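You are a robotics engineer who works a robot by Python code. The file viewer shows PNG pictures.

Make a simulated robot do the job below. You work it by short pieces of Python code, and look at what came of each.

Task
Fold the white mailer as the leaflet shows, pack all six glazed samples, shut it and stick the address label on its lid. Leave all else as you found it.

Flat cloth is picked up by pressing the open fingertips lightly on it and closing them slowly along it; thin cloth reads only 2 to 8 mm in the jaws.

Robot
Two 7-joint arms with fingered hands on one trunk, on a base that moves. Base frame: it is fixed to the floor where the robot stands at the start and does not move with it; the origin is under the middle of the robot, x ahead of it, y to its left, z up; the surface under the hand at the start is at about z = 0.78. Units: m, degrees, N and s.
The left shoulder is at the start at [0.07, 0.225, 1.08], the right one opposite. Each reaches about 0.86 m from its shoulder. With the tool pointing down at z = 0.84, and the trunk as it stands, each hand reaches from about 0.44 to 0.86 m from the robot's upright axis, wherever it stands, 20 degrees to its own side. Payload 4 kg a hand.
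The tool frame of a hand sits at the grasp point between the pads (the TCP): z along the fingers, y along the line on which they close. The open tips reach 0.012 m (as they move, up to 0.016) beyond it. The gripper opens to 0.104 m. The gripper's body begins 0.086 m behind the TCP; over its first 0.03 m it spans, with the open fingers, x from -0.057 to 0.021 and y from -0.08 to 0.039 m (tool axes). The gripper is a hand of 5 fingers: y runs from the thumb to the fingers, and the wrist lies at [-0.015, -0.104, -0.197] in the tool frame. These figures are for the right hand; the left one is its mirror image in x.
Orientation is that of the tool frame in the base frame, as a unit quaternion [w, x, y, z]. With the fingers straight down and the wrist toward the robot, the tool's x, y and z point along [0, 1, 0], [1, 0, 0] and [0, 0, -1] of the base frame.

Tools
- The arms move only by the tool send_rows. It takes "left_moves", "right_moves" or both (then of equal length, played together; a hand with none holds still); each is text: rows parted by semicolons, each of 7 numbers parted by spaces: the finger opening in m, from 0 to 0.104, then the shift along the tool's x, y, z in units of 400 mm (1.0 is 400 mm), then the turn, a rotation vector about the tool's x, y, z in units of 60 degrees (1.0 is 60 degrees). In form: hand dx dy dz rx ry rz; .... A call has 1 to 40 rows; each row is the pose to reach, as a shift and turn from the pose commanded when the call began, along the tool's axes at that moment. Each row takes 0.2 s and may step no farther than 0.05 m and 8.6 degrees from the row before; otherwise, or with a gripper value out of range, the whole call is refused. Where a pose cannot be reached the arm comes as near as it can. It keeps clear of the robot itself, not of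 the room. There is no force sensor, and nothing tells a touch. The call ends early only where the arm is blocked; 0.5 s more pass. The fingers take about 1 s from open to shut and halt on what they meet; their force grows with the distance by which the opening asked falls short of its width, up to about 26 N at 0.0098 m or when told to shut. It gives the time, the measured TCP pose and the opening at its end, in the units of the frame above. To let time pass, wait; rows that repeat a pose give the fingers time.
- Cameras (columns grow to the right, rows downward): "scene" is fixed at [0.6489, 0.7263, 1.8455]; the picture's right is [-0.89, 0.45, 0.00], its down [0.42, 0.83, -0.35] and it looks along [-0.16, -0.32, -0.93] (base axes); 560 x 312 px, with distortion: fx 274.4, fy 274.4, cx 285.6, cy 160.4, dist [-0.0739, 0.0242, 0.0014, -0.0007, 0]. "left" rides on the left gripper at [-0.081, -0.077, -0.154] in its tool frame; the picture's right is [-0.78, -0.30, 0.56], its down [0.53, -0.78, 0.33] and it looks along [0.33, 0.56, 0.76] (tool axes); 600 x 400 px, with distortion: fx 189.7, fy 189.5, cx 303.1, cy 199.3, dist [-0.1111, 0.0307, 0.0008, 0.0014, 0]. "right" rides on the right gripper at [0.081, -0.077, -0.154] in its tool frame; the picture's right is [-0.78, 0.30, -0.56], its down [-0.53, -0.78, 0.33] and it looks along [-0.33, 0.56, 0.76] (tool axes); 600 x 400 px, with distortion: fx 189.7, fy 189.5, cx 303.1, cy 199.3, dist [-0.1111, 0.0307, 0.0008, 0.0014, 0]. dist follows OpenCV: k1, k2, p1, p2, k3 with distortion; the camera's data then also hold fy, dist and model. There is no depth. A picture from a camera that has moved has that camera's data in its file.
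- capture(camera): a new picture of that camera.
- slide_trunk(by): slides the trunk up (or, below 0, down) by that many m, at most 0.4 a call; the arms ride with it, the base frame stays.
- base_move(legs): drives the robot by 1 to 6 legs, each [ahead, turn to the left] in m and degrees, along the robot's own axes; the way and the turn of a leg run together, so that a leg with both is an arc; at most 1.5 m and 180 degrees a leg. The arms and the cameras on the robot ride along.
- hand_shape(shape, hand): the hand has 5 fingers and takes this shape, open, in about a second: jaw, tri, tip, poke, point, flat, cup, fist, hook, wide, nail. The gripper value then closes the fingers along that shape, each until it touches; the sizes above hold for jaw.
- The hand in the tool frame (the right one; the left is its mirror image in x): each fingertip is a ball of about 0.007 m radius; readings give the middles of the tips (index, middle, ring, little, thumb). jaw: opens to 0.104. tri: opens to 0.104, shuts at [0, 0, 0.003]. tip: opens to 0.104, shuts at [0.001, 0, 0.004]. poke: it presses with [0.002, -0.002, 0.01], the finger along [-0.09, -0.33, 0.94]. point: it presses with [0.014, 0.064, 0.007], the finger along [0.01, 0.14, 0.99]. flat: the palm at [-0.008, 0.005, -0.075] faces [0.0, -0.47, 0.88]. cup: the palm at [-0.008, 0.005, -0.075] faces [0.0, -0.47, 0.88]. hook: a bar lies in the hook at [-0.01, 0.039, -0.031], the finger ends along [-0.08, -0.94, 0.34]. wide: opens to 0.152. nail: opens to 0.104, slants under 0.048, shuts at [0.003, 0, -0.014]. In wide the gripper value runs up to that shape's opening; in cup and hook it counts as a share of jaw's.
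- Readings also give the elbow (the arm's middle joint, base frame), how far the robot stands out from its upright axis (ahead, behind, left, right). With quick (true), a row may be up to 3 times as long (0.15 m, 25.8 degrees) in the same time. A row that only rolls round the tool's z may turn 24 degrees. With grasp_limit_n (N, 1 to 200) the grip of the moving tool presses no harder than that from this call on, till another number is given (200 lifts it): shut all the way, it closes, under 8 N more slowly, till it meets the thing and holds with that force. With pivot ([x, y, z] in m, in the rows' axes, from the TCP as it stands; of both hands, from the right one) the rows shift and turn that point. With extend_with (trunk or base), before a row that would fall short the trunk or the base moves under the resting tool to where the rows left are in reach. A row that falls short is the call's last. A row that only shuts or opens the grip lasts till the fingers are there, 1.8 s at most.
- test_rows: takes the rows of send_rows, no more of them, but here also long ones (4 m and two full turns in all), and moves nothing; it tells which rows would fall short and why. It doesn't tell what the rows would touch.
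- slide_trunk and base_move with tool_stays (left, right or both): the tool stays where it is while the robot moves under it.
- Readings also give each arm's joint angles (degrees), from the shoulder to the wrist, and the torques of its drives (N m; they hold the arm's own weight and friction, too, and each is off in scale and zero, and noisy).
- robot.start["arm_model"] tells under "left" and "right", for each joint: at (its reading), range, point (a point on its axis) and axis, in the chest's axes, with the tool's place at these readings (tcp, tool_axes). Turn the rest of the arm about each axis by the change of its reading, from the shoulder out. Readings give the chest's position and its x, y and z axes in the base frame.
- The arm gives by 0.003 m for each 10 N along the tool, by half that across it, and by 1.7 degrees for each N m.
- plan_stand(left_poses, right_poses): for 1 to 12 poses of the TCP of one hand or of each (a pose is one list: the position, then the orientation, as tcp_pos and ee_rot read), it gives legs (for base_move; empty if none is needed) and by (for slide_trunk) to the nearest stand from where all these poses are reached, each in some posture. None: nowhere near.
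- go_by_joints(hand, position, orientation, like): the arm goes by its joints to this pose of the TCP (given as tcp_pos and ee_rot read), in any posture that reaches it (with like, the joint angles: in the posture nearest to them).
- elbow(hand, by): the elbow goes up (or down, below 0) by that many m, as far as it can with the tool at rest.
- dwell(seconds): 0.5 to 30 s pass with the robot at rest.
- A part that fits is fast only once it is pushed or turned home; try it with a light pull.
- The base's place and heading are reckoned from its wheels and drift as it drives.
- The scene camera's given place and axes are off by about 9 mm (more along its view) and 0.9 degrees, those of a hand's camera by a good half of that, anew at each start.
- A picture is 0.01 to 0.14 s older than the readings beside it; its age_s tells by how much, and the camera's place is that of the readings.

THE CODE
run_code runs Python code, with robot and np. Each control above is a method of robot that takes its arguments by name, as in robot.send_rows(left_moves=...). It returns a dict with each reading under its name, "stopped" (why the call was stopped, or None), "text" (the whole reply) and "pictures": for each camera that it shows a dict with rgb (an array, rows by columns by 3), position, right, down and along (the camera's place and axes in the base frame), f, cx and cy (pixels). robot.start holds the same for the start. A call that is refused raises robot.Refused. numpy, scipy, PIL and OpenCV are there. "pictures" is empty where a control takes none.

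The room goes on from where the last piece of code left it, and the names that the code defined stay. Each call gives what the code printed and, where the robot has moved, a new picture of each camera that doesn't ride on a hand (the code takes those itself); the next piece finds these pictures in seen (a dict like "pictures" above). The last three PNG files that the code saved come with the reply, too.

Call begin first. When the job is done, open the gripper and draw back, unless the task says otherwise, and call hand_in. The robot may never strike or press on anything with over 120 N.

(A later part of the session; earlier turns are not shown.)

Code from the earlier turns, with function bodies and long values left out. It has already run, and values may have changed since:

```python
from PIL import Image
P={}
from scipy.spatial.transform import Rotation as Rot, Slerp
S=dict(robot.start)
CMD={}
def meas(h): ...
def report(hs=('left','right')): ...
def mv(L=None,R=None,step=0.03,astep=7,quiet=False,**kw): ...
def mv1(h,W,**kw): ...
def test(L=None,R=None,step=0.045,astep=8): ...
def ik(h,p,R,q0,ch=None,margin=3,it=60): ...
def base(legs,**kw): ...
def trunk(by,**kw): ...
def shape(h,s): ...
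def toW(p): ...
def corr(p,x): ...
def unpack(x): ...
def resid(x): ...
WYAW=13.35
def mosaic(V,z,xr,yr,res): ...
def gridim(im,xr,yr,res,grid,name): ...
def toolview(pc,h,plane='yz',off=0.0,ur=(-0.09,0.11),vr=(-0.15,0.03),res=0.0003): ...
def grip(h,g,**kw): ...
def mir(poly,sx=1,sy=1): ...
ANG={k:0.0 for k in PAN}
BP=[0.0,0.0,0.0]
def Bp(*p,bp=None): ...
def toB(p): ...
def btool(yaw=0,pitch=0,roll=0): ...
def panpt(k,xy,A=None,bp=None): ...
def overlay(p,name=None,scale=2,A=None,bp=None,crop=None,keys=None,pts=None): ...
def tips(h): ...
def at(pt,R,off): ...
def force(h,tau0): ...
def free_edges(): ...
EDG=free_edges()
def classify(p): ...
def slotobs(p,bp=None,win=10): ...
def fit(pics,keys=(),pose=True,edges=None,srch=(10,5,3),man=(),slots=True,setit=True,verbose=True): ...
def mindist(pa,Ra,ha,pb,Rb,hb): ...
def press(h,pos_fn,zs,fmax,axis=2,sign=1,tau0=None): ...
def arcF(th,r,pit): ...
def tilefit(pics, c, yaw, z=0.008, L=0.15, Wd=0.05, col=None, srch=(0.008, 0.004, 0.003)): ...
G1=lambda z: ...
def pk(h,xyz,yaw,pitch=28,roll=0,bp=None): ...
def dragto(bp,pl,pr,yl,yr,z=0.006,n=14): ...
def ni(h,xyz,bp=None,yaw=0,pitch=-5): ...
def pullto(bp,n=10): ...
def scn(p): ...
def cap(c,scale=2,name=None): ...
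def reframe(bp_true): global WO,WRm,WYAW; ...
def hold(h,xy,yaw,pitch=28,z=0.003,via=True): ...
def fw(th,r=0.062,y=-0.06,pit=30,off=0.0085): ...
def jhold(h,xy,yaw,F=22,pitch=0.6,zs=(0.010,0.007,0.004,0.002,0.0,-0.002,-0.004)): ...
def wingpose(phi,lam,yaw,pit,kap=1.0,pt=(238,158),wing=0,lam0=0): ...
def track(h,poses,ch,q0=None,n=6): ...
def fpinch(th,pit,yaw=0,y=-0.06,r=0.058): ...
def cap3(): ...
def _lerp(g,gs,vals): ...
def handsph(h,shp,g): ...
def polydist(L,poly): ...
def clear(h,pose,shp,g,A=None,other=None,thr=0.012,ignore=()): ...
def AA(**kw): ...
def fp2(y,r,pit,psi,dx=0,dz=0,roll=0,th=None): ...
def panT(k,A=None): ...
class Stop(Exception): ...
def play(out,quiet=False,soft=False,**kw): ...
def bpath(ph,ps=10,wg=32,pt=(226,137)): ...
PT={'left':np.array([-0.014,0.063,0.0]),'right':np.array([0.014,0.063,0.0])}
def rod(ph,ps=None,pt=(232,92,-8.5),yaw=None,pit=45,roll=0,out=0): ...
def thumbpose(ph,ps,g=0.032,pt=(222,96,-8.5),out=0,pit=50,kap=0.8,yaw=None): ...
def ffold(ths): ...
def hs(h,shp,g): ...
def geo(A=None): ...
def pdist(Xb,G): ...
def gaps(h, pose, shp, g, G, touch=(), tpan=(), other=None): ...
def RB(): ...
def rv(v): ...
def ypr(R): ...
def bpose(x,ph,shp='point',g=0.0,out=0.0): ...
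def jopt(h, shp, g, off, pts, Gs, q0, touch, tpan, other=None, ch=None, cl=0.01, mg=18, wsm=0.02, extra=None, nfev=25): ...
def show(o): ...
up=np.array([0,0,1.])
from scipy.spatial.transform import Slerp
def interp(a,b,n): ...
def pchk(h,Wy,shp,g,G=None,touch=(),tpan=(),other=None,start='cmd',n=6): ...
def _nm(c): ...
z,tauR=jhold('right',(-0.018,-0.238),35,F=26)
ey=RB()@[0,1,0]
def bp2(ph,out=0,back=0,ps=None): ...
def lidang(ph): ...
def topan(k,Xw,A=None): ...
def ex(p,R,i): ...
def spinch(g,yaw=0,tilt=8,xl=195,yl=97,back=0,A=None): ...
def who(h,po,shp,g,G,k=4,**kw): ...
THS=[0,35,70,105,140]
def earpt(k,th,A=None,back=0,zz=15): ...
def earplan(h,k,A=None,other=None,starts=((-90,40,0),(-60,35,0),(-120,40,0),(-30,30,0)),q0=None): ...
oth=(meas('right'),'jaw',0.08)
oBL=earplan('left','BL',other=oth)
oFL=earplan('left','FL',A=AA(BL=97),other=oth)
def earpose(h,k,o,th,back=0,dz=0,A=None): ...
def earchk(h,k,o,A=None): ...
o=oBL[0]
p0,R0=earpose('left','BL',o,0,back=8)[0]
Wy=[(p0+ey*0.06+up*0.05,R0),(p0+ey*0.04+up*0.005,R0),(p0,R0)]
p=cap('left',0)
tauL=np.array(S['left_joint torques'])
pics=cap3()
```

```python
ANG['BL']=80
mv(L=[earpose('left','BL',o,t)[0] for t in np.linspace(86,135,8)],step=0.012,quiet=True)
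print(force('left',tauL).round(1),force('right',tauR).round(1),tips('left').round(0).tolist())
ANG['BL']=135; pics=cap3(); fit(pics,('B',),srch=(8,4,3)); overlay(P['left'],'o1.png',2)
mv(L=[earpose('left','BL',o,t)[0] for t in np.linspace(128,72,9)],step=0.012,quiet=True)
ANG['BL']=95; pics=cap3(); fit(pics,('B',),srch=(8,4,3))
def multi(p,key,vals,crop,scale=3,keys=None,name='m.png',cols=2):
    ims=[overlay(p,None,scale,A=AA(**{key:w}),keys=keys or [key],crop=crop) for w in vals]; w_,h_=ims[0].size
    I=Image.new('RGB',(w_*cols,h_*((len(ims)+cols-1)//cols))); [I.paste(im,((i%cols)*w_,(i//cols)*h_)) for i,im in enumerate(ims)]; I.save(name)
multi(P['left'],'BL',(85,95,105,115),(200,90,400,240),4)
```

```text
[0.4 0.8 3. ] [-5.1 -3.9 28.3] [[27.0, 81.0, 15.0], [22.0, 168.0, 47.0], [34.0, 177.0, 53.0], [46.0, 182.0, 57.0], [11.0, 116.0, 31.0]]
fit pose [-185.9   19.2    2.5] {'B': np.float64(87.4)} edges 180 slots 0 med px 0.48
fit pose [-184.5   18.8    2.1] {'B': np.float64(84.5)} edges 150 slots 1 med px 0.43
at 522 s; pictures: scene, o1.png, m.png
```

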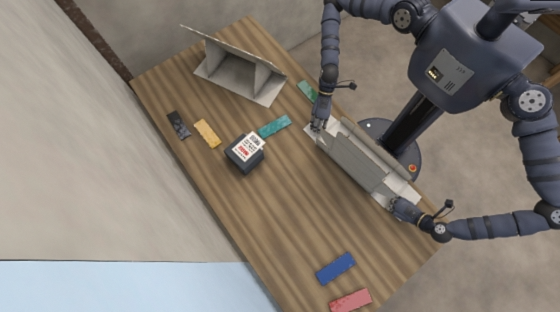

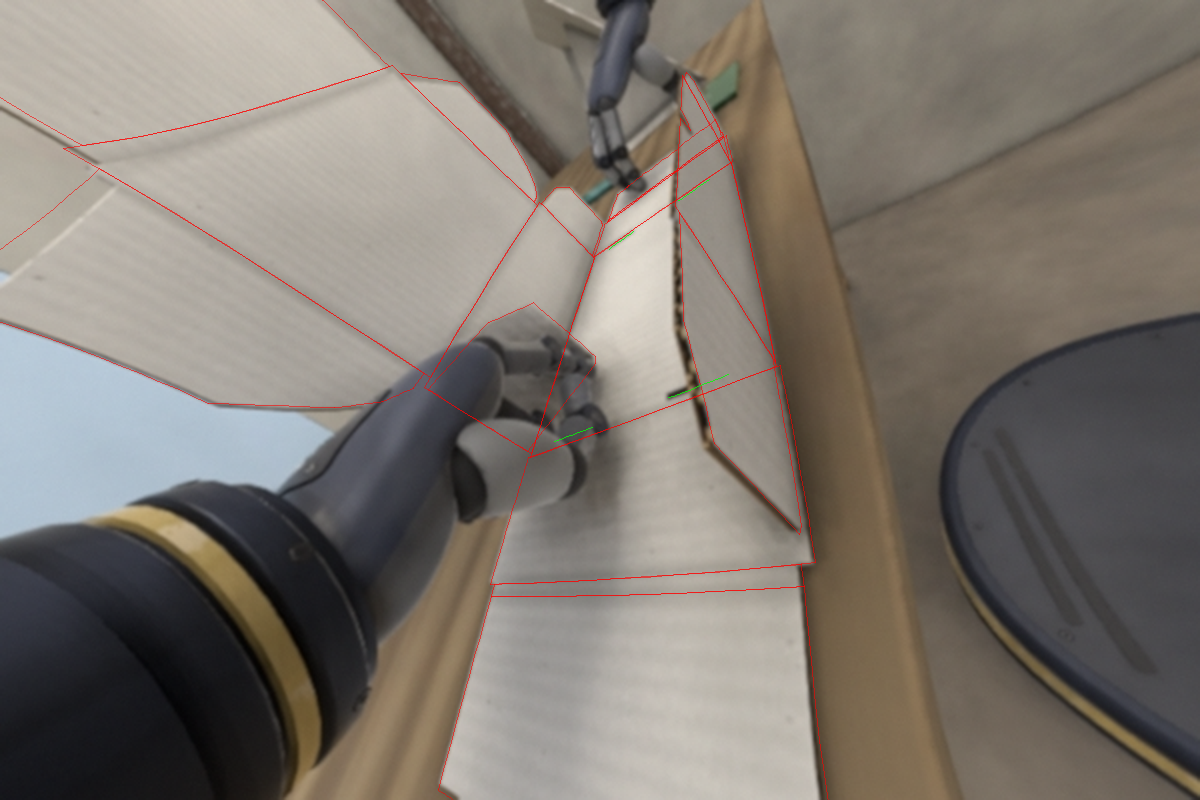

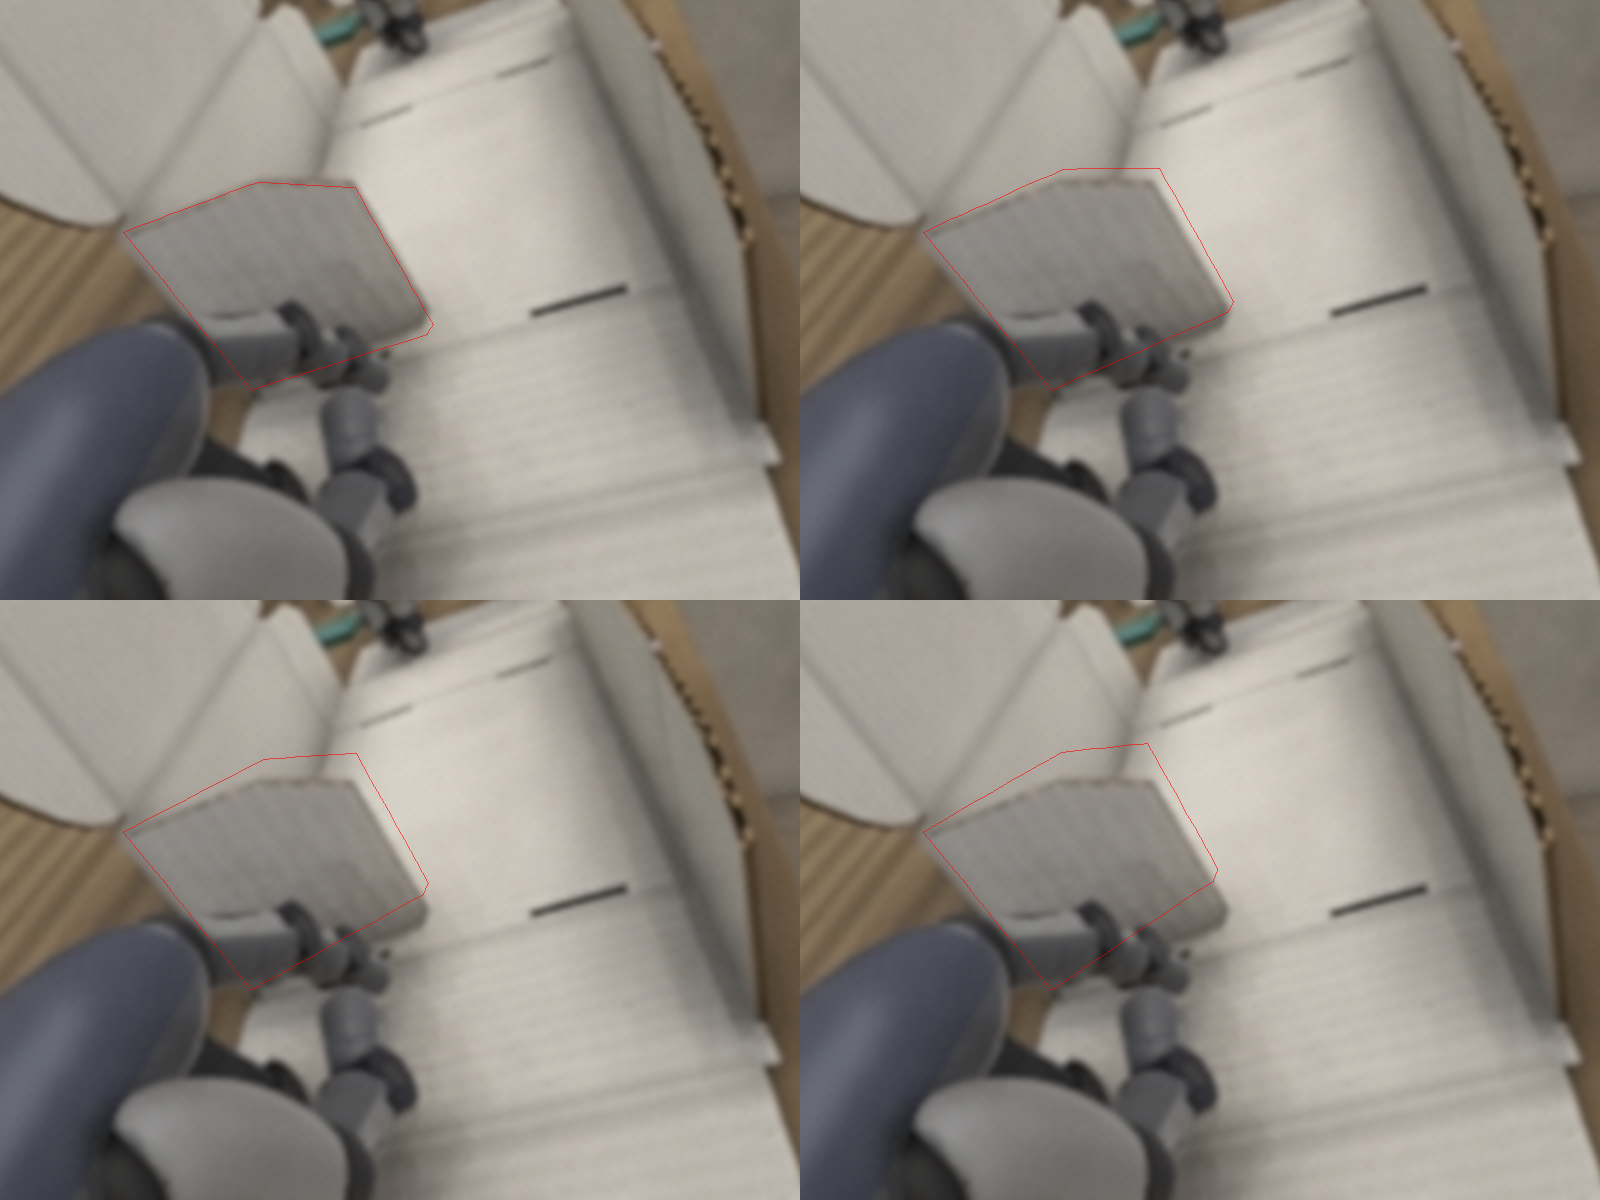

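```python
ANG['BL']=88
print(EDG if len(str(EDG))<3000 else str(EDG)[:3000])
overlay(P['left'],'o_left.png',2); overlay(P['right'],'o_right.png',2)
```

```text
[('F', array([ -87.825, -117.5  ]), array([-0., -1.])), ('F', array([ -96.6333, -117.5   ]), array([-0., -1.])), ('F', array([-105.4417, -117.5   ]), array([-0., -1.])), ('F', array([-114.25, -117.5 ]), array([-0., -1.])), ('F', array([-123.0583, -117.5   ]), array([-0., -1.])), ('F', array([-131.8667, -117.5   ]), array([-0., -1.])), ('F', array([-140.675, -117.5  ]), array([-0., -1.])), ('F', array([-152.   , -101.375]), array([-1., -0.])), ('F', array([-152.    ,  -93.0139]), array([-1., -0.])), ('F', array([-152.    ,  -84.6528]), array([-1., -0.])), ('F', array([-152.    ,  -76.2917]), array([-1., -0.])), ('F', array([-152.    ,  -67.9306]), array([-1., -0.])), ('F', array([-152.    ,  -59.5694]), array([-1., -0.])), ('F', array([-152.    ,  -51.2083]), array([-1., -0.])), ('F', array([-152.    ,  -42.8472]), array([-1., -0.])), ('F', array([-152.    ,  -34.4861]), array([-1., -0.])), ('F', array([-152.   ,  -26.125]), array([-1., -0.])), ('F', array([-150.5,   -8.5]), array([-0.7071,  0.7071])), ('F', array([-143.5,   -1.5]), array([-0.7071,  0.7071])), ('F', array([-143.5,    1.5]), array([-0.7071, -0.7071])), ('F', array([-150.5,    8.5]), array([-0.7071, -0.7071])), ('F', array([-152.   ,   26.125]), array([-1., -0.])), ('F', array([-152.    ,   34.4861]), array([-1., -0.])), ('F', array([-152.    ,   42.8472]), array([-1., -0.])), ('F', array([-152.    ,   51.2083]), array([-1., -0.])), ('F', array([-152.    ,   59.5694]), array([-1., -0.])), ('F', array([-152.    ,   67.9306]), array([-1., -0.])), ('F', array([-152.    ,   76.2917]), array([-1., -0.])), ('F', array([-152.    ,   84.6528]), array([-1.,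 -0.])), ('F', array([-152.    ,   93.0139]), array([-1., -0.])), ('F', array([-152.   ,  101.375]), array([-1., -0.])), ('F', array([-140.675,  117.5  ]), array([-0.,  1.])), ('F', array([-131.8667,  117.5   ]), array([-0.,  1.])), ('F', array([-123.0583,  117.5   ]), array([-0.,  1.])), ('F', array([-114.25,  117.5 ]), array([-0.,  1.])), ('F', array([-105.4417,  117.5   ]), array([-0.,  1.])), ('F', array([-96.6333, 117.5   ]), array([-0.,  1.])), ('F', array([-87.825, 117.5  ]), array([-0.,  1.])), ('F', array([-76.5 ,  82.25]), array([ 1., -0.])), ('F', array([-76.5   ,  74.7727]), array([ 1., -0.])), ('F', array([-76.5   ,  67.2955]), array([ 1., -0.])), ('F', array([-76.5   ,  59.8182]), array([ 1., -0.])), ('F', array([-76.5   ,  52.3409]), array([ 1., -0.])), ('F', array([-76.5   ,  44.8636]), array([ 1., -0.])), ('F', array([-76.5   ,  37.3864]), array([ 1., -0.])), ('F', array([-76.5   ,  29.9091]), array([ 1., -0.])), ('F', array([-76.5   ,  22.4318]), array([ 1., -0.])), ('F', array([-76.5   ,  14.9545]), array([ 1., -0.])), ('F', array([-76.5   ,   7.4773]), array([ 1., -0.])), ('F', array([-76.5,   0. ]), array([ 1., -0.])), ('F', array([-76.5   ,  -7.4773]), array([ 1., -0.])), ('F', array([-76.5   , -14.9545]), array([ 1., -0.])), ('F', array([-76.5   , -22.4318]), array([ 1., -0.])), ('F', array([-76.5   , -29.9091]), arr
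at 522 s; pictures: o_left.png, o_right.png
```

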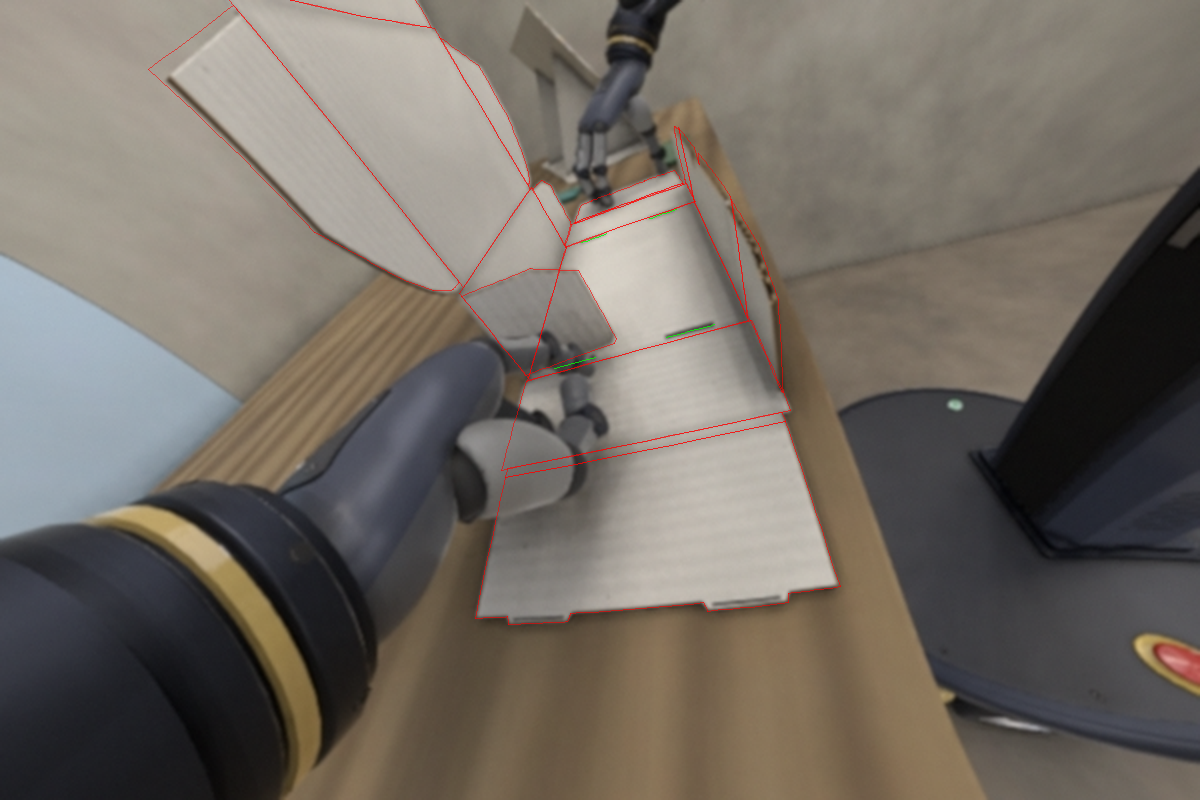

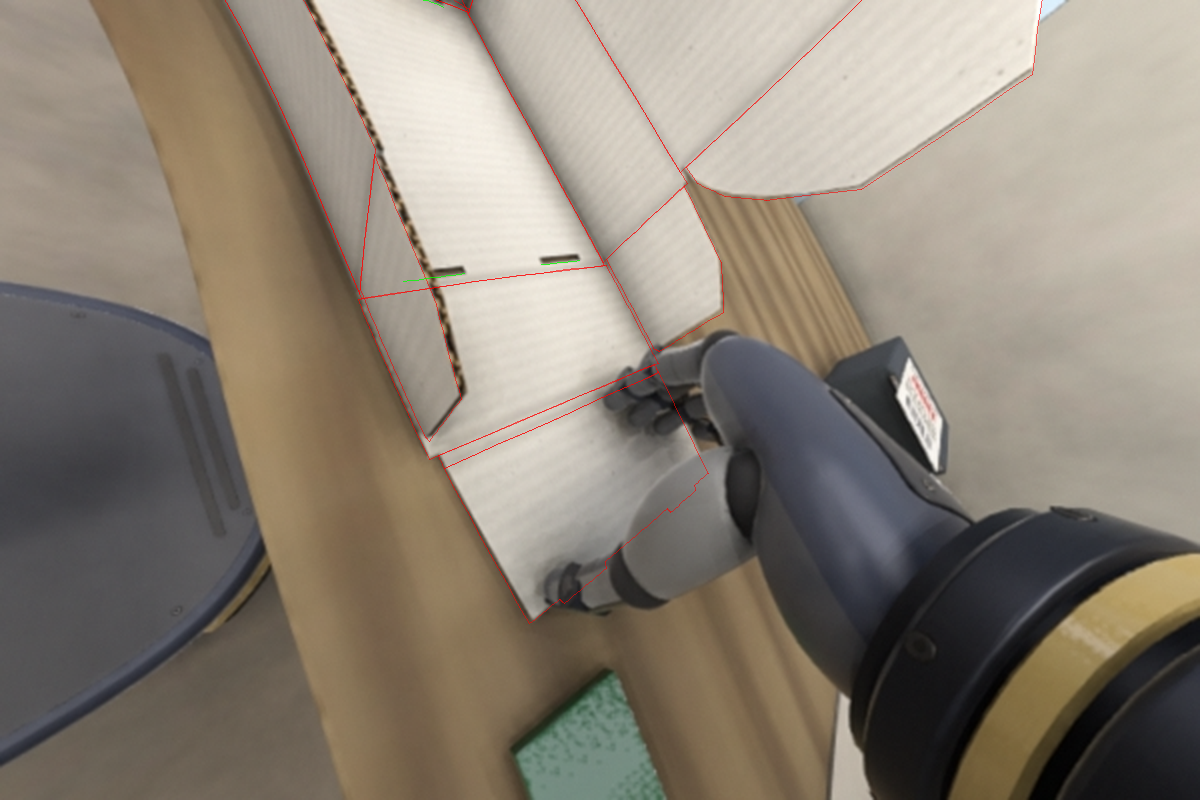

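```python
ANG.update(B=85,lid=0.5)
def ep(h,k,o,th,zz,back=0,r=60):
    R=Slerp(THS,Rot.from_matrix(o['R']))(np.clip(th,0,140)).as_matrix(); sx=1 if k[0]=='B' else -1; sy=1 if k[1]=='L' else -1
    A=AA(**{k:th,k[0]:90}); return (at(panpt(k,[(sx*(76.5+zz),sy*(117.5+r),-8.3-back)],A)[0],R,PT[h]),R)
mv(L=[ep('left','BL',o,76,38)],step=0.012,quiet=True)
mv(L=[ep('left','BL',o,t,z) for t,z in zip(np.linspace(84,143,10),np.linspace(38,27,10))],step=0.012,quiet=True)
print(force('left',tauL).round(1),tips('left').round(0).tolist())
mv(L=[ep('left','BL',o,t,z) for t,z in zip(np.linspace(137,86,9),np.linspace(26,14,9))]+[ep('left','BL',o,72,14)],step=0.012,quiet=True)
ANG['BL']=95; pics=cap3(); fit(pics,('B',),srch=(6,4,3))
multi(P['left'],'BL',(88,94,100,106),(200,90,400,240),4); overlay(P['right'],'o_right.png',2)
```

```text
[-2.8  4.2  4.8] [[32.0, 78.0, 26.0], [24.0, 164.0, 59.0], [35.0, 173.0, 64.0], [47.0, 178.0, 69.0], [14.0, 111.0, 41.0]]
fit pose [-184.6   19.1    2.3] {'B': np.float64(83.6)} edges 167 slots 0 med px 0.62
at 528 s; pictures: scene, m.png, o_right.png
```

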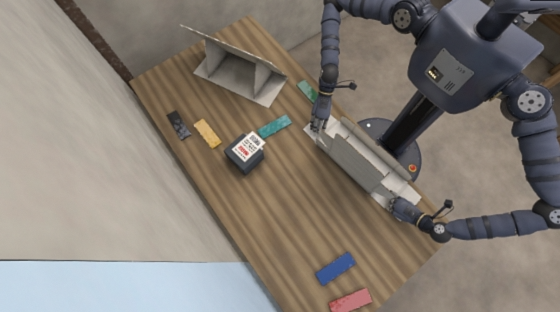

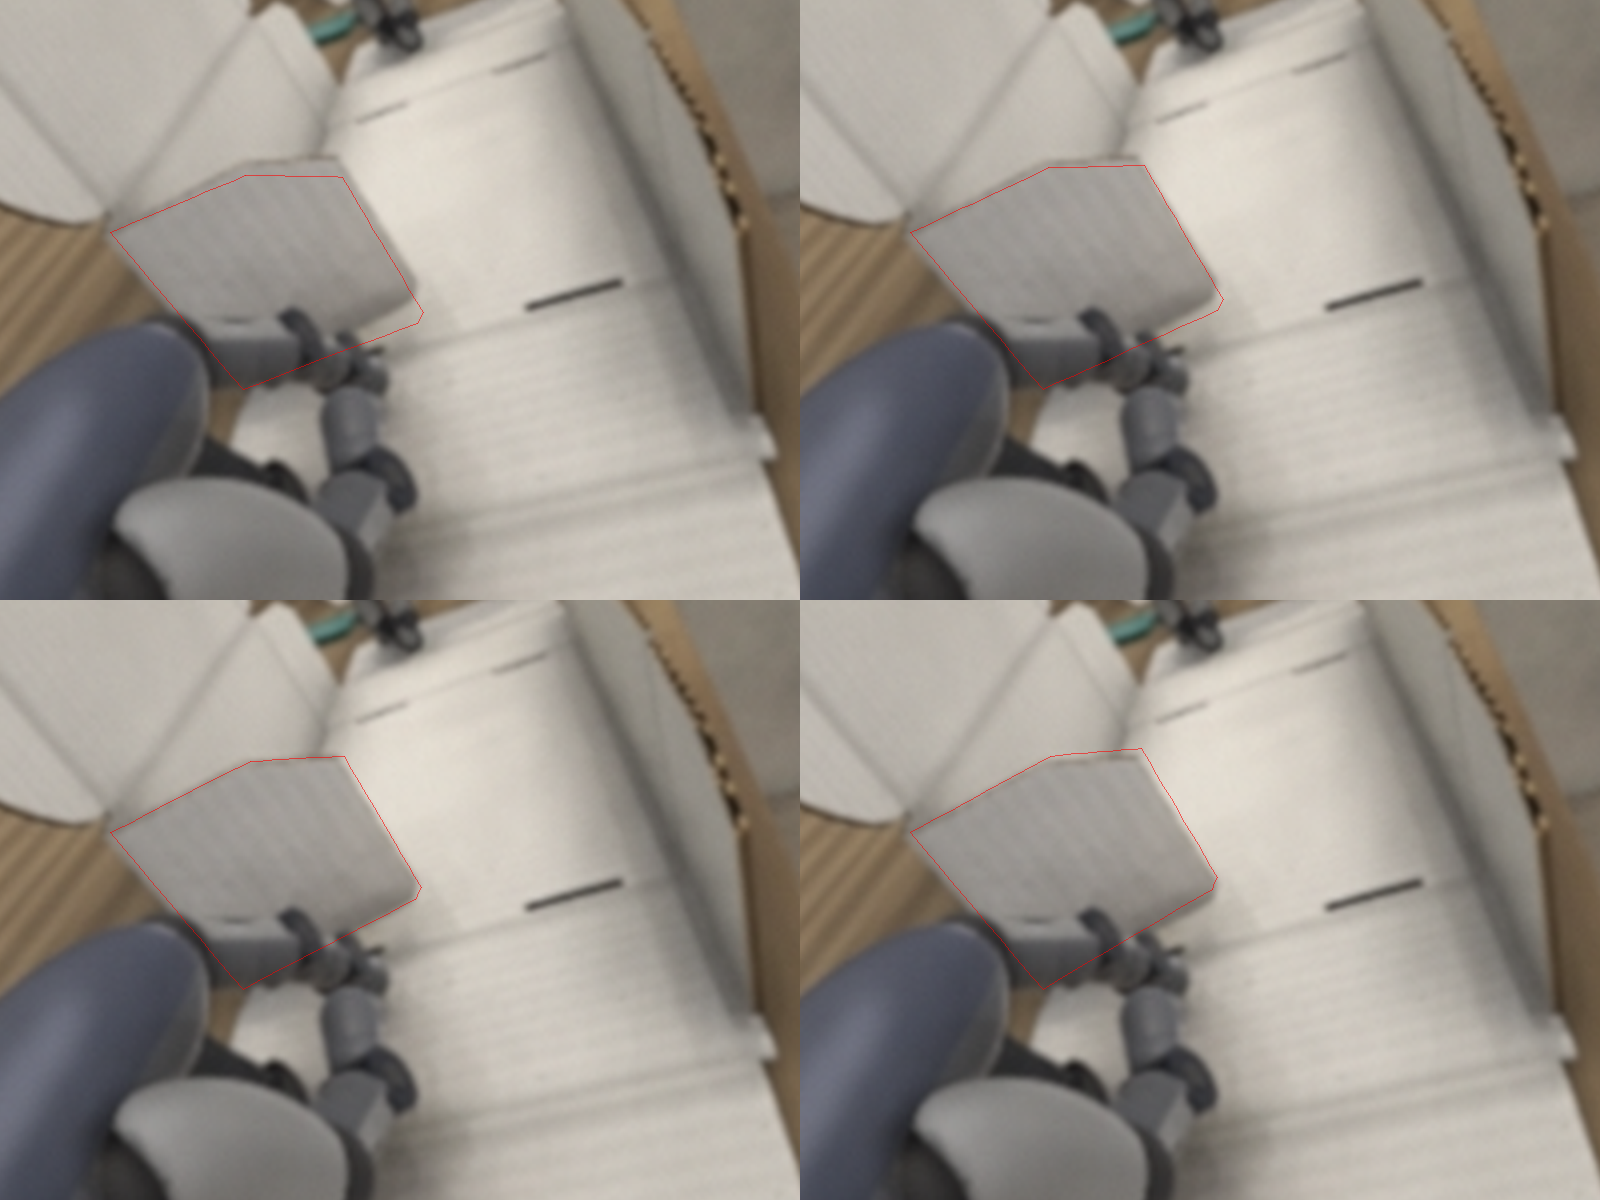

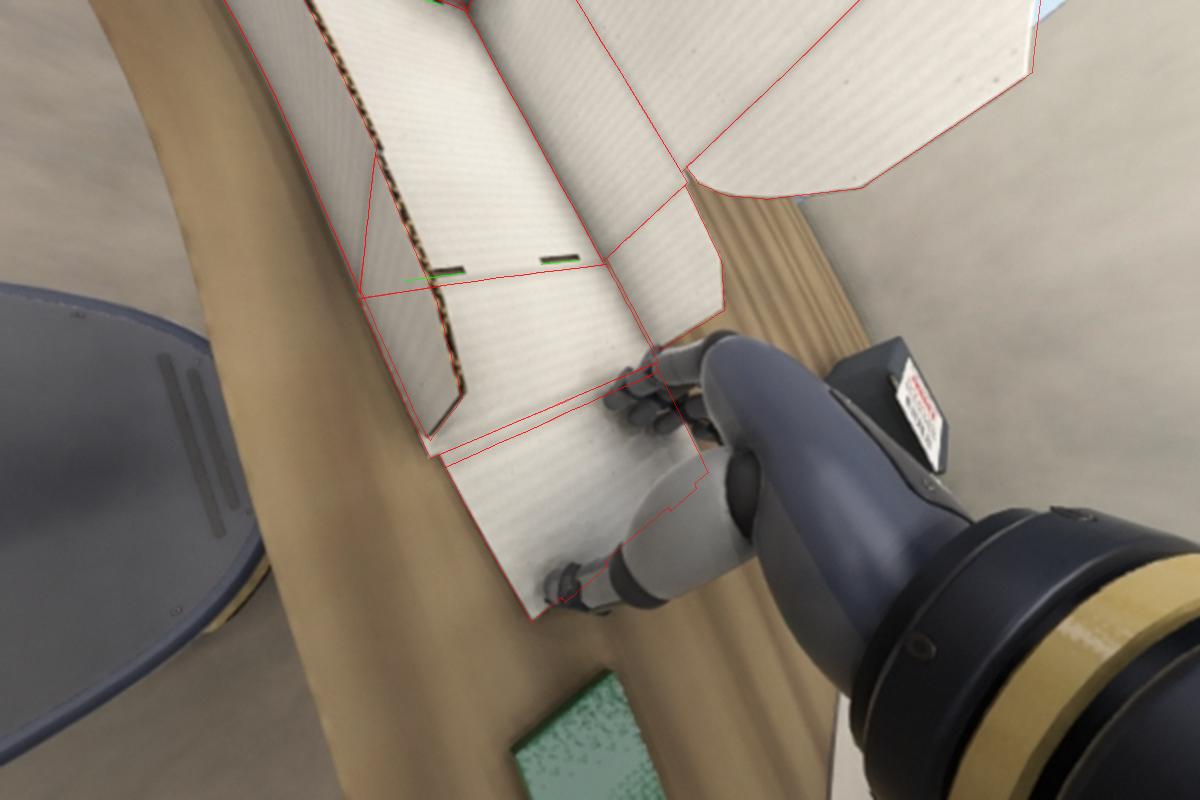

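```python
ANG.update(BL=99,B=84); BP[:]=[-0.1852,0.0195,2.45]
def earfold(h,k,o,top=140,z0=40):
    mv1(h,[ep(h,k,o,0,z0)],step=0.01,quiet=True); t0=np.array(S[h+'_joint torques'])
    n=18; mv1(h,[ep(h,k,o,t,z,r=r) for t,z,r in zip(np.linspace(0,top,n+1)[1:],np.linspace(z0,25,n),np.linspace(56,61,n))],step=0.012,quiet=True)
    print('F',force(h,t0).round(1),tips(h).round(0).tolist()[0])
    mv1(h,[ep(h,k,o,t,z,r=62) for t,z in zip(np.linspace(top-6,86,8),np.linspace(24,14,8))]+[ep(h,k,o,72,14)],step=0.012,quiet=True)
o=oFL[0]; earchk('left','FL',o)
p0,R0=ep('left','FL',o,0,40,back=9,r=56)
Wy=[(CMD['left'][0]+ey*0.03+up*0.06,CMD['left'][1]),(at(Bp(-0.03,0.2,0.115),btool(-90,10,10),PT['left']),btool(-90,10,10)),(p0+up*0.07+ey*0.02,R0),(p0,R0)]
pchk('left',Wy,'point',0.0); r=test(L=Wy+[ep('left','FL',o,t,30) for t in range(0,141,10)])
if 'every row' in r['text']:
    mv(L=Wy,step=0.025); print(tips('left').round(0).tolist())
    p=cap('left',0); overlay(p,'o_left.png',2)
```

```text
['i1 9', 'i1 9', 'i1 9', 'i1 9', 'i1 9', 'i1 9', 'i1 8', 'i1 8', 'i1 8', 'i1 9', 'i1 9', 'i1 10', 'i1 10', 'i1 10', 'i1 11']
gaps ['itip 16', 'r0 58', 'itip 42', 'itip 9']
27 rows: every row is in reach
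left fingertips at the last pose, as now bent (base frame): [[0.133, 0.606, 0.811], [0.117, 0.693, 0.838], [0.128, 0.706, 0.837], [0.138, 0.713, 0.836], [0.114, 0.638, 0.829]]
left p [0.0621 0.7424 0.8216] err mm [ 2.1 -0.9 -0.5] deg 0.2 gap 0.0961 q [53.0, 87.7, -105.4, 128.0, -34.9, 12.0, 32.8] elb [-0.2212, 1.0153, 1.1783]
[[-90.0, 173.0, 42.0], [-81.0, 249.0, 93.0], [-72.0, 251.0, 106.0], [-64.0, 249.0, 116.0], [-100.0, 210.0, 57.0]]
at 532 s; pictures: scene, o_left.png
```

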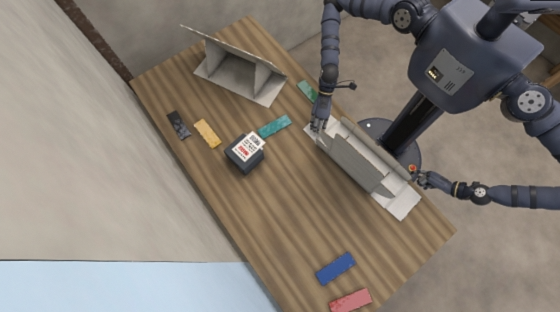

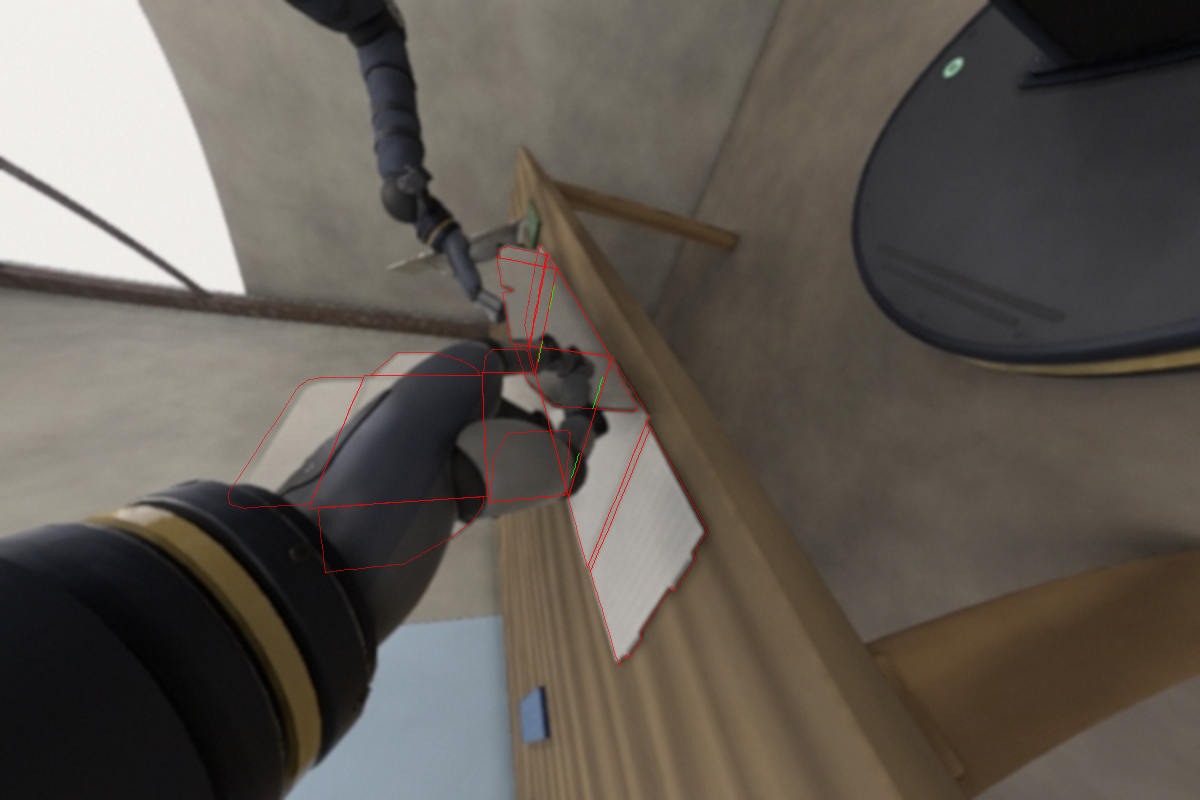

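```python
earfold('left','FL',o,140)
ANG['FL']=96; pics=cap3(); fit(pics,('F',),srch=(6,4,3))
multi(P['left'],'FL',(88,94,100,106),(200,90,400,240),4,keys=['FL','BL','F']); overlay(P['left'],'o_left.png',2)
```

```text
F [-1.9  6.7 -0.7] [-32.0, 77.0, 27.0]
fit pose [-184.8   18.9    2.4] {'F': np.float64(86.3)} edges 149 slots 0 med px 0.38
at 540 s; pictures: scene, m.png, o_left.png
```

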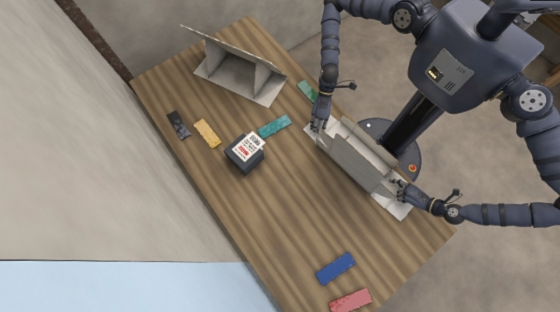

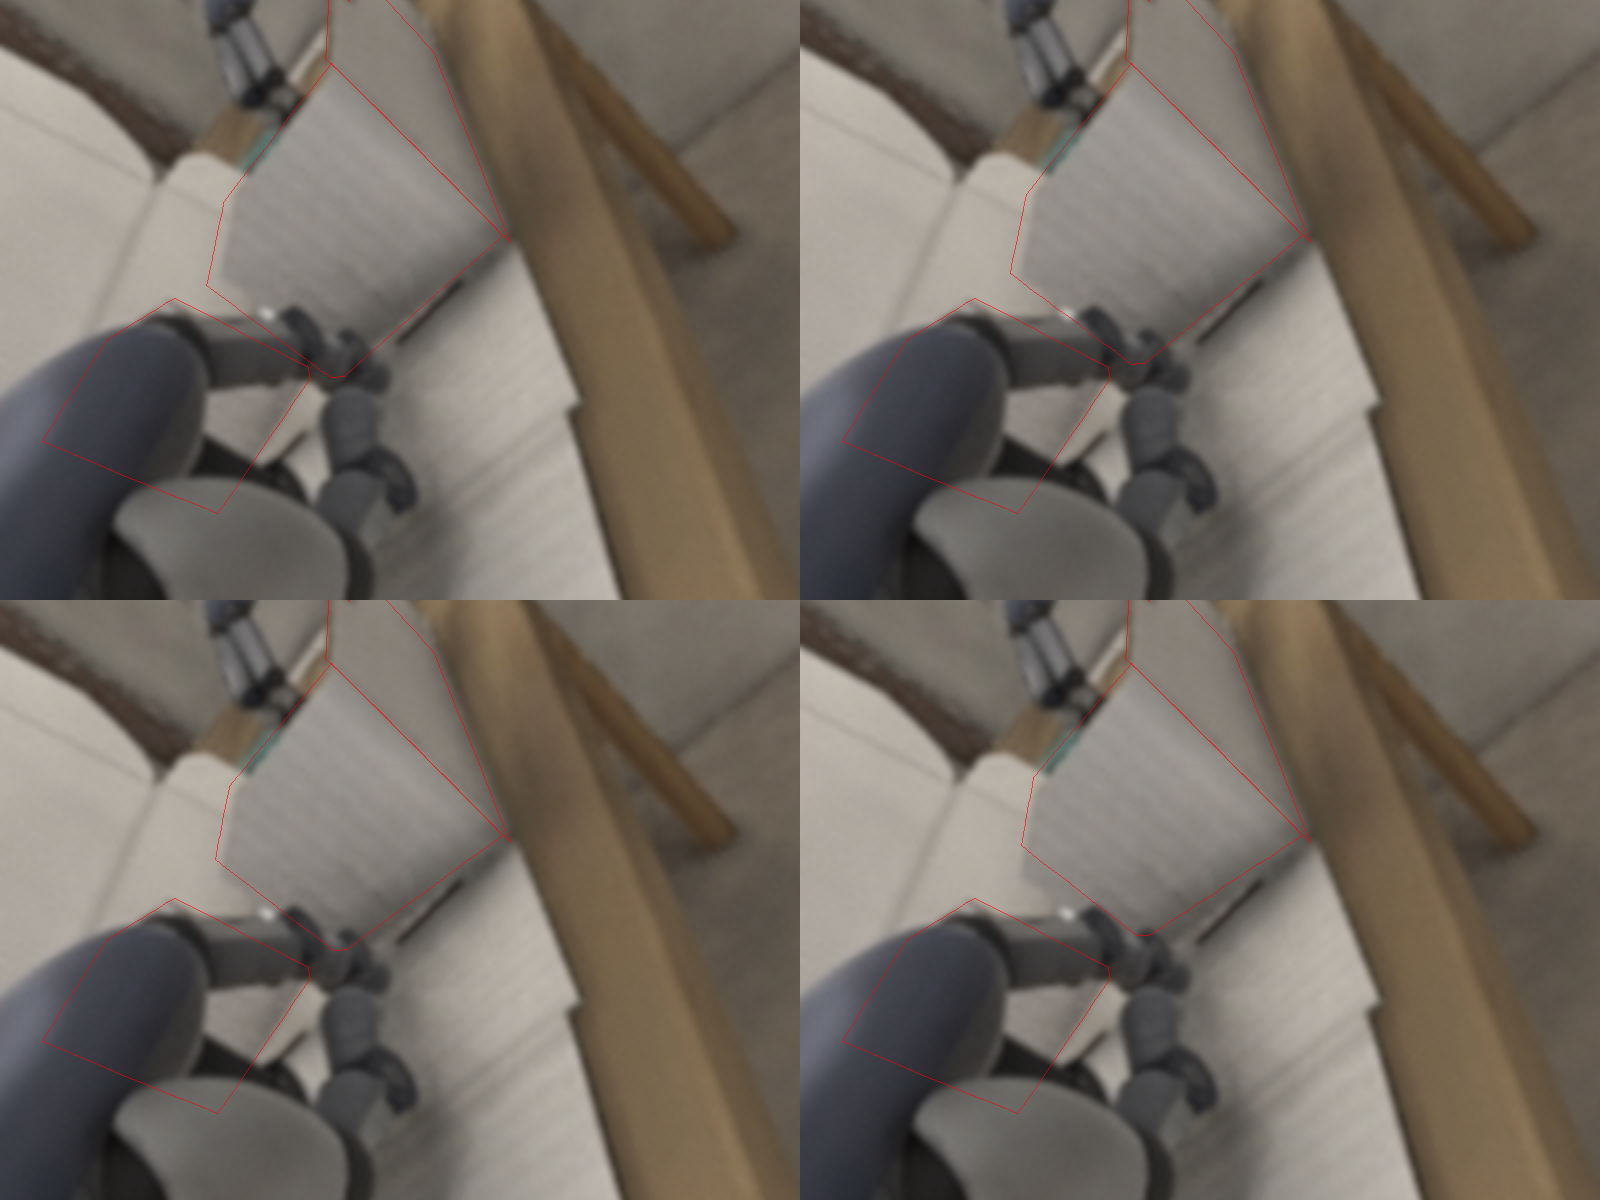

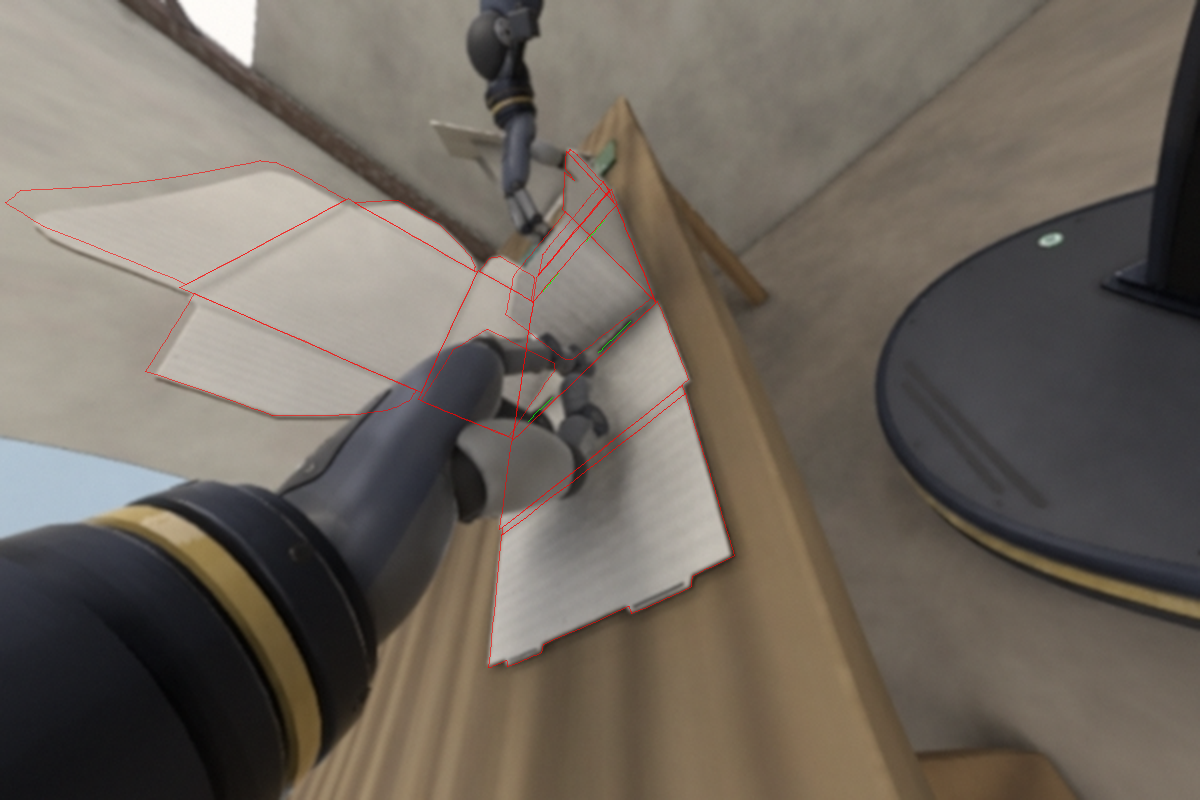

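```python
ANG.update(FL=97,F=89); BP[:]=[-0.1852,0.0195,2.45]
mv(L=[(CMD['left'][0]+ey*0.04+up*0.03,),(Bp(-0.04,0.30,0.12),btool(-50,10,0))],quiet=True)
pR,RR=CMD['right'][:2]
mv(R=[(pR+up*0.02,),(pR+up*0.05,)],step=0.012,quiet=True)
trunk(0.06)
shape('left','jaw')
report(); print(toB(CMD['left'][0]),toB(CMD['right'][0]))
print(S['robot x, y, heading'],toW(np.r_[S['robot x, y, heading'][:2],0]),WYAW, [ (k,v) for k,v in S.items() if 'stand' in k or 'out' in k])
pics=cap3(); overlay(P['left'],'o_left.png',2); overlay(P['right'],'o_right.png',2)
```

```text
stopped None chest [-0.1954, 0.4545, 1.2594]
left p [0.0696 0.8148 0.957 ] err mm [0. 0. 0.] deg 0.0 gap 0.0002 q [60.5, 103.2, -95.0, 134.5, -84.4, 16.7, 147.8] elb [-0.2912, 0.9969, 1.2857]
right p [0.2335 0.3017 0.8844] err mm [0. 0. 0.] deg 0.0 gap 0.0831 q [10.6, 73.1, -41.4, 128.3, 48.1, -41.6, 15.7] elb [0.0226, -0.0496, 1.1562]
left jaw 0.0957 [[-0.0056, 0.0586, 0.0031], [0.0114, 0.0551, 0.0045], [0.0272, 0.0491, 0.0027], [0.0436, 0.047, -0.0143], [-0.0019, -0.0525, 0.0028]]
left p [0.0696 0.8148 0.9574] err mm [0.  0.  0.4] deg 0.0 gap 0.0957 q [60.5, 103.2, -95.0, 134.5, -84.3, 16.8, 147.8] elb [-0.2912, 0.9969, 1.2857]
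right p [0.2335 0.3016 0.8849] err mm [ 0.  -0.1  0.5] deg 0.3 gap 0.0831 q [10.6, 73.2, -41.4, 128.3, 48.1, -41.6, 15.8] elb [0.0226, -0.0496, 1.1562]
[-0.0358  0.2972  0.177 ] [-0.0183 -0.2412  0.1044]
[-0.1962, 0.4535, 12.2] [-0.576  0.025 -0.78 ] 13.397184068211862 [('stands out', [0.462, 0.27, 0.618, 0.613]), ("right joints allow a turn about the tool's z of", [90.0, -210.0]), ("left joints allow a turn about the tool's z of", [220.0, 0.0]), ('left hand out of reach, approached as far as the arm can', 'row 4 (row 4: joint 4 at its end (1 is at the shoulder); short by 0.006 m and 3.0 degrees)'), ('right hand out of reach, approached as far as the arm can', "row 1 (row 1: the arm would meet the robot's body; short by 0.024 m and 6.0 degrees)")]
at 546 s; pictures: scene, o_left.png, o_right.png
```

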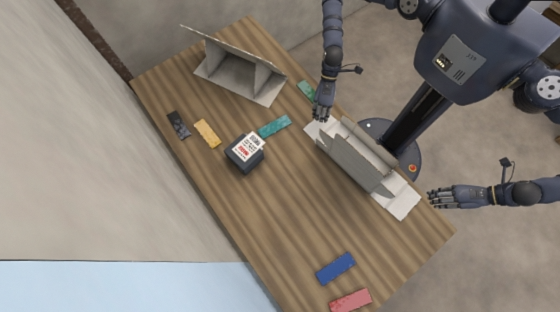

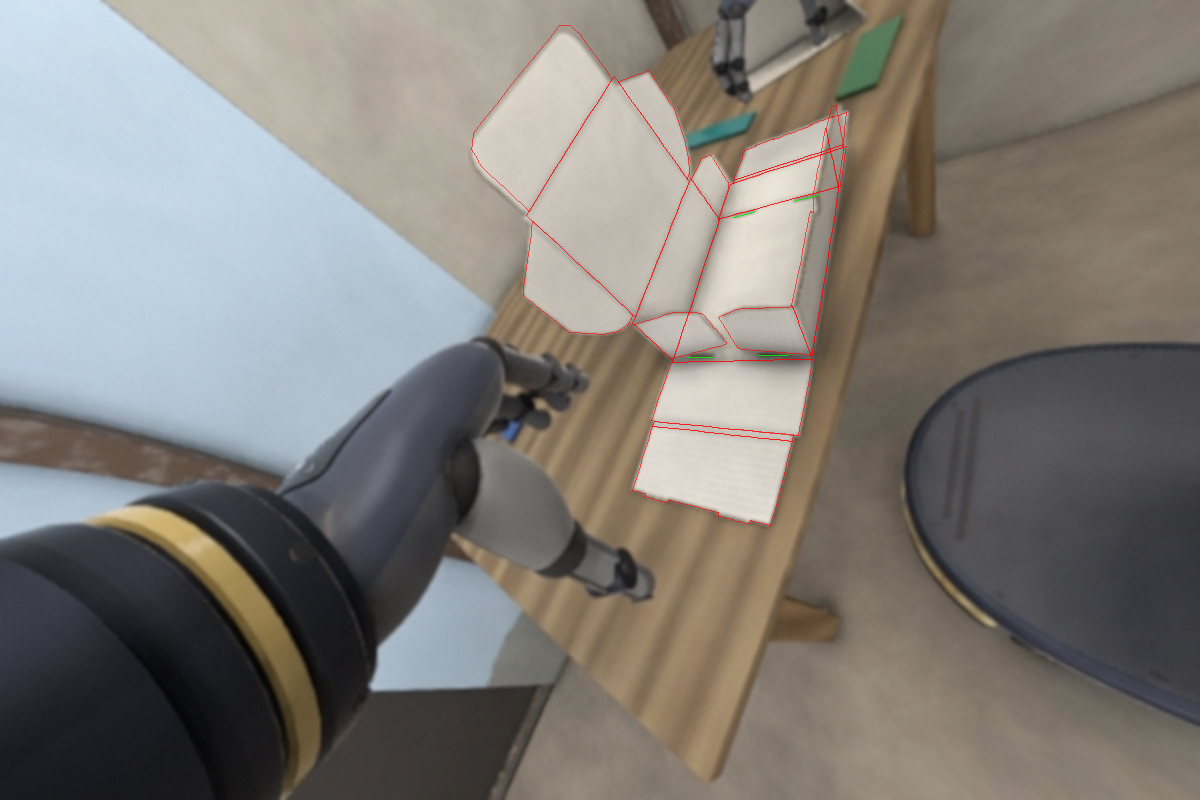

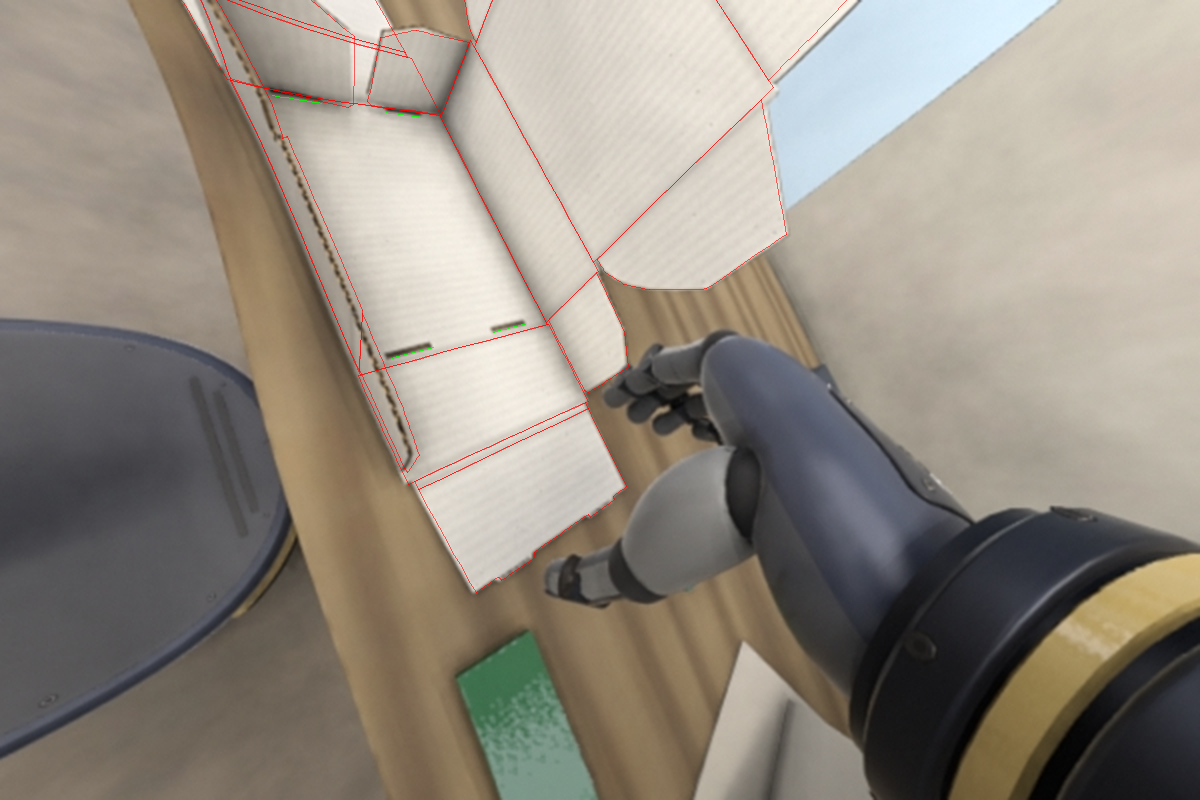

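```python
ANG.update(F=86.5)
fit(pics,(),srch=(5,3)); bp_old=list(BP)
mv(L=[(Bp(-0.02,0.26,0.19),btool(-25,5,0),0.09)],R=[(Bp(-0.018,-0.24,0.12),btool(35,0.6))],quiet=True,soft=True)
base([[-0.13,0],[-0.13,-40],[-0.13,40]])
base([[0.30,0]])
print(toW(np.r_[S['robot x, y, heading'][:2],0]),toB(CMD['left'][0]),toB(CMD['right'][0]))
pics=cap3(); overlay(P['left'],'o_left.png',2); overlay(P['right'],'o_right.png',2)
```

```text
fit pose [-186.6   19.8    2.2] {} edges 325 slots 0 med px 0.47
STOPPED None ['left hand out of reach, approached as far as the arm can: row 4 (row 4: joint 4 at its end (1 is at the shoulder); short by 0.01 m and 6.0 degrees)'] ['left']
left p [0.0883 0.794  0.9669] err mm [-6.5 10.2 -3.1] deg 6.1 gap 0.0881 q [-23.3, 117.0, -22.0, 143.9, -13.4, -25.9, 105.7] elb [-0.1666, 0.9949, 1.3861]
right p [0.23   0.3026 0.9036] err mm [-0.9 -0.1  3.6] deg 0.3 gap 0.0831 q [10.9, 74.5, -40.2, 130.9, 47.6, -43.2, 18.3] elb [0.0204, -0.0512, 1.165]
stopped None base [-0.5736, 0.4623, 12.1] chest [-0.5706, 0.4623, 1.2602]
left p [-0.2885  0.8025  0.9657] err mm [0. 0. 0.] deg 0.0 gap 0.0881 q [-23.5, 117.2, -21.7, 143.7, -12.6, -25.4, 105.5] elb [-0.542, 1.0055, 1.3854]
right p [-0.1447  0.3125  0.9017] err mm [0. 0. 0.] deg 0.0 gap 0.0832 q [10.9, 74.4, -40.2, 130.9, 47.6, -43.3, 18.2] elb [-0.3563, -0.0436, 1.1624]
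stopped None base [-0.2823, 0.5249, 12.1] chest [-0.2852, 0.5259, 1.2606]
left p [-0.0009  0.8663  0.9674] err mm [0. 0. 0.] deg 0.0 gap 0.0881 q [-23.5, 117.3, -21.7, 143.7, -12.6, -25.3, 105.5] elb [-0.2524, 1.0655, 1.3862]
right p [0.1404 0.3736 0.9036] err mm [0. 0. 0.] deg 0.0 gap 0.0832 q [11.0, 74.4, -40.2, 130.9, 47.6, -43.3, 18.2] elb [-0.0718, 0.0192, 1.164]
[-0.6432  0.1144 -0.78  ] [-0.09    0.3652  0.1874] [-0.0861 -0.1474  0.1236]
at 558 s; pictures: scene, o_left.png, o_right.png
```

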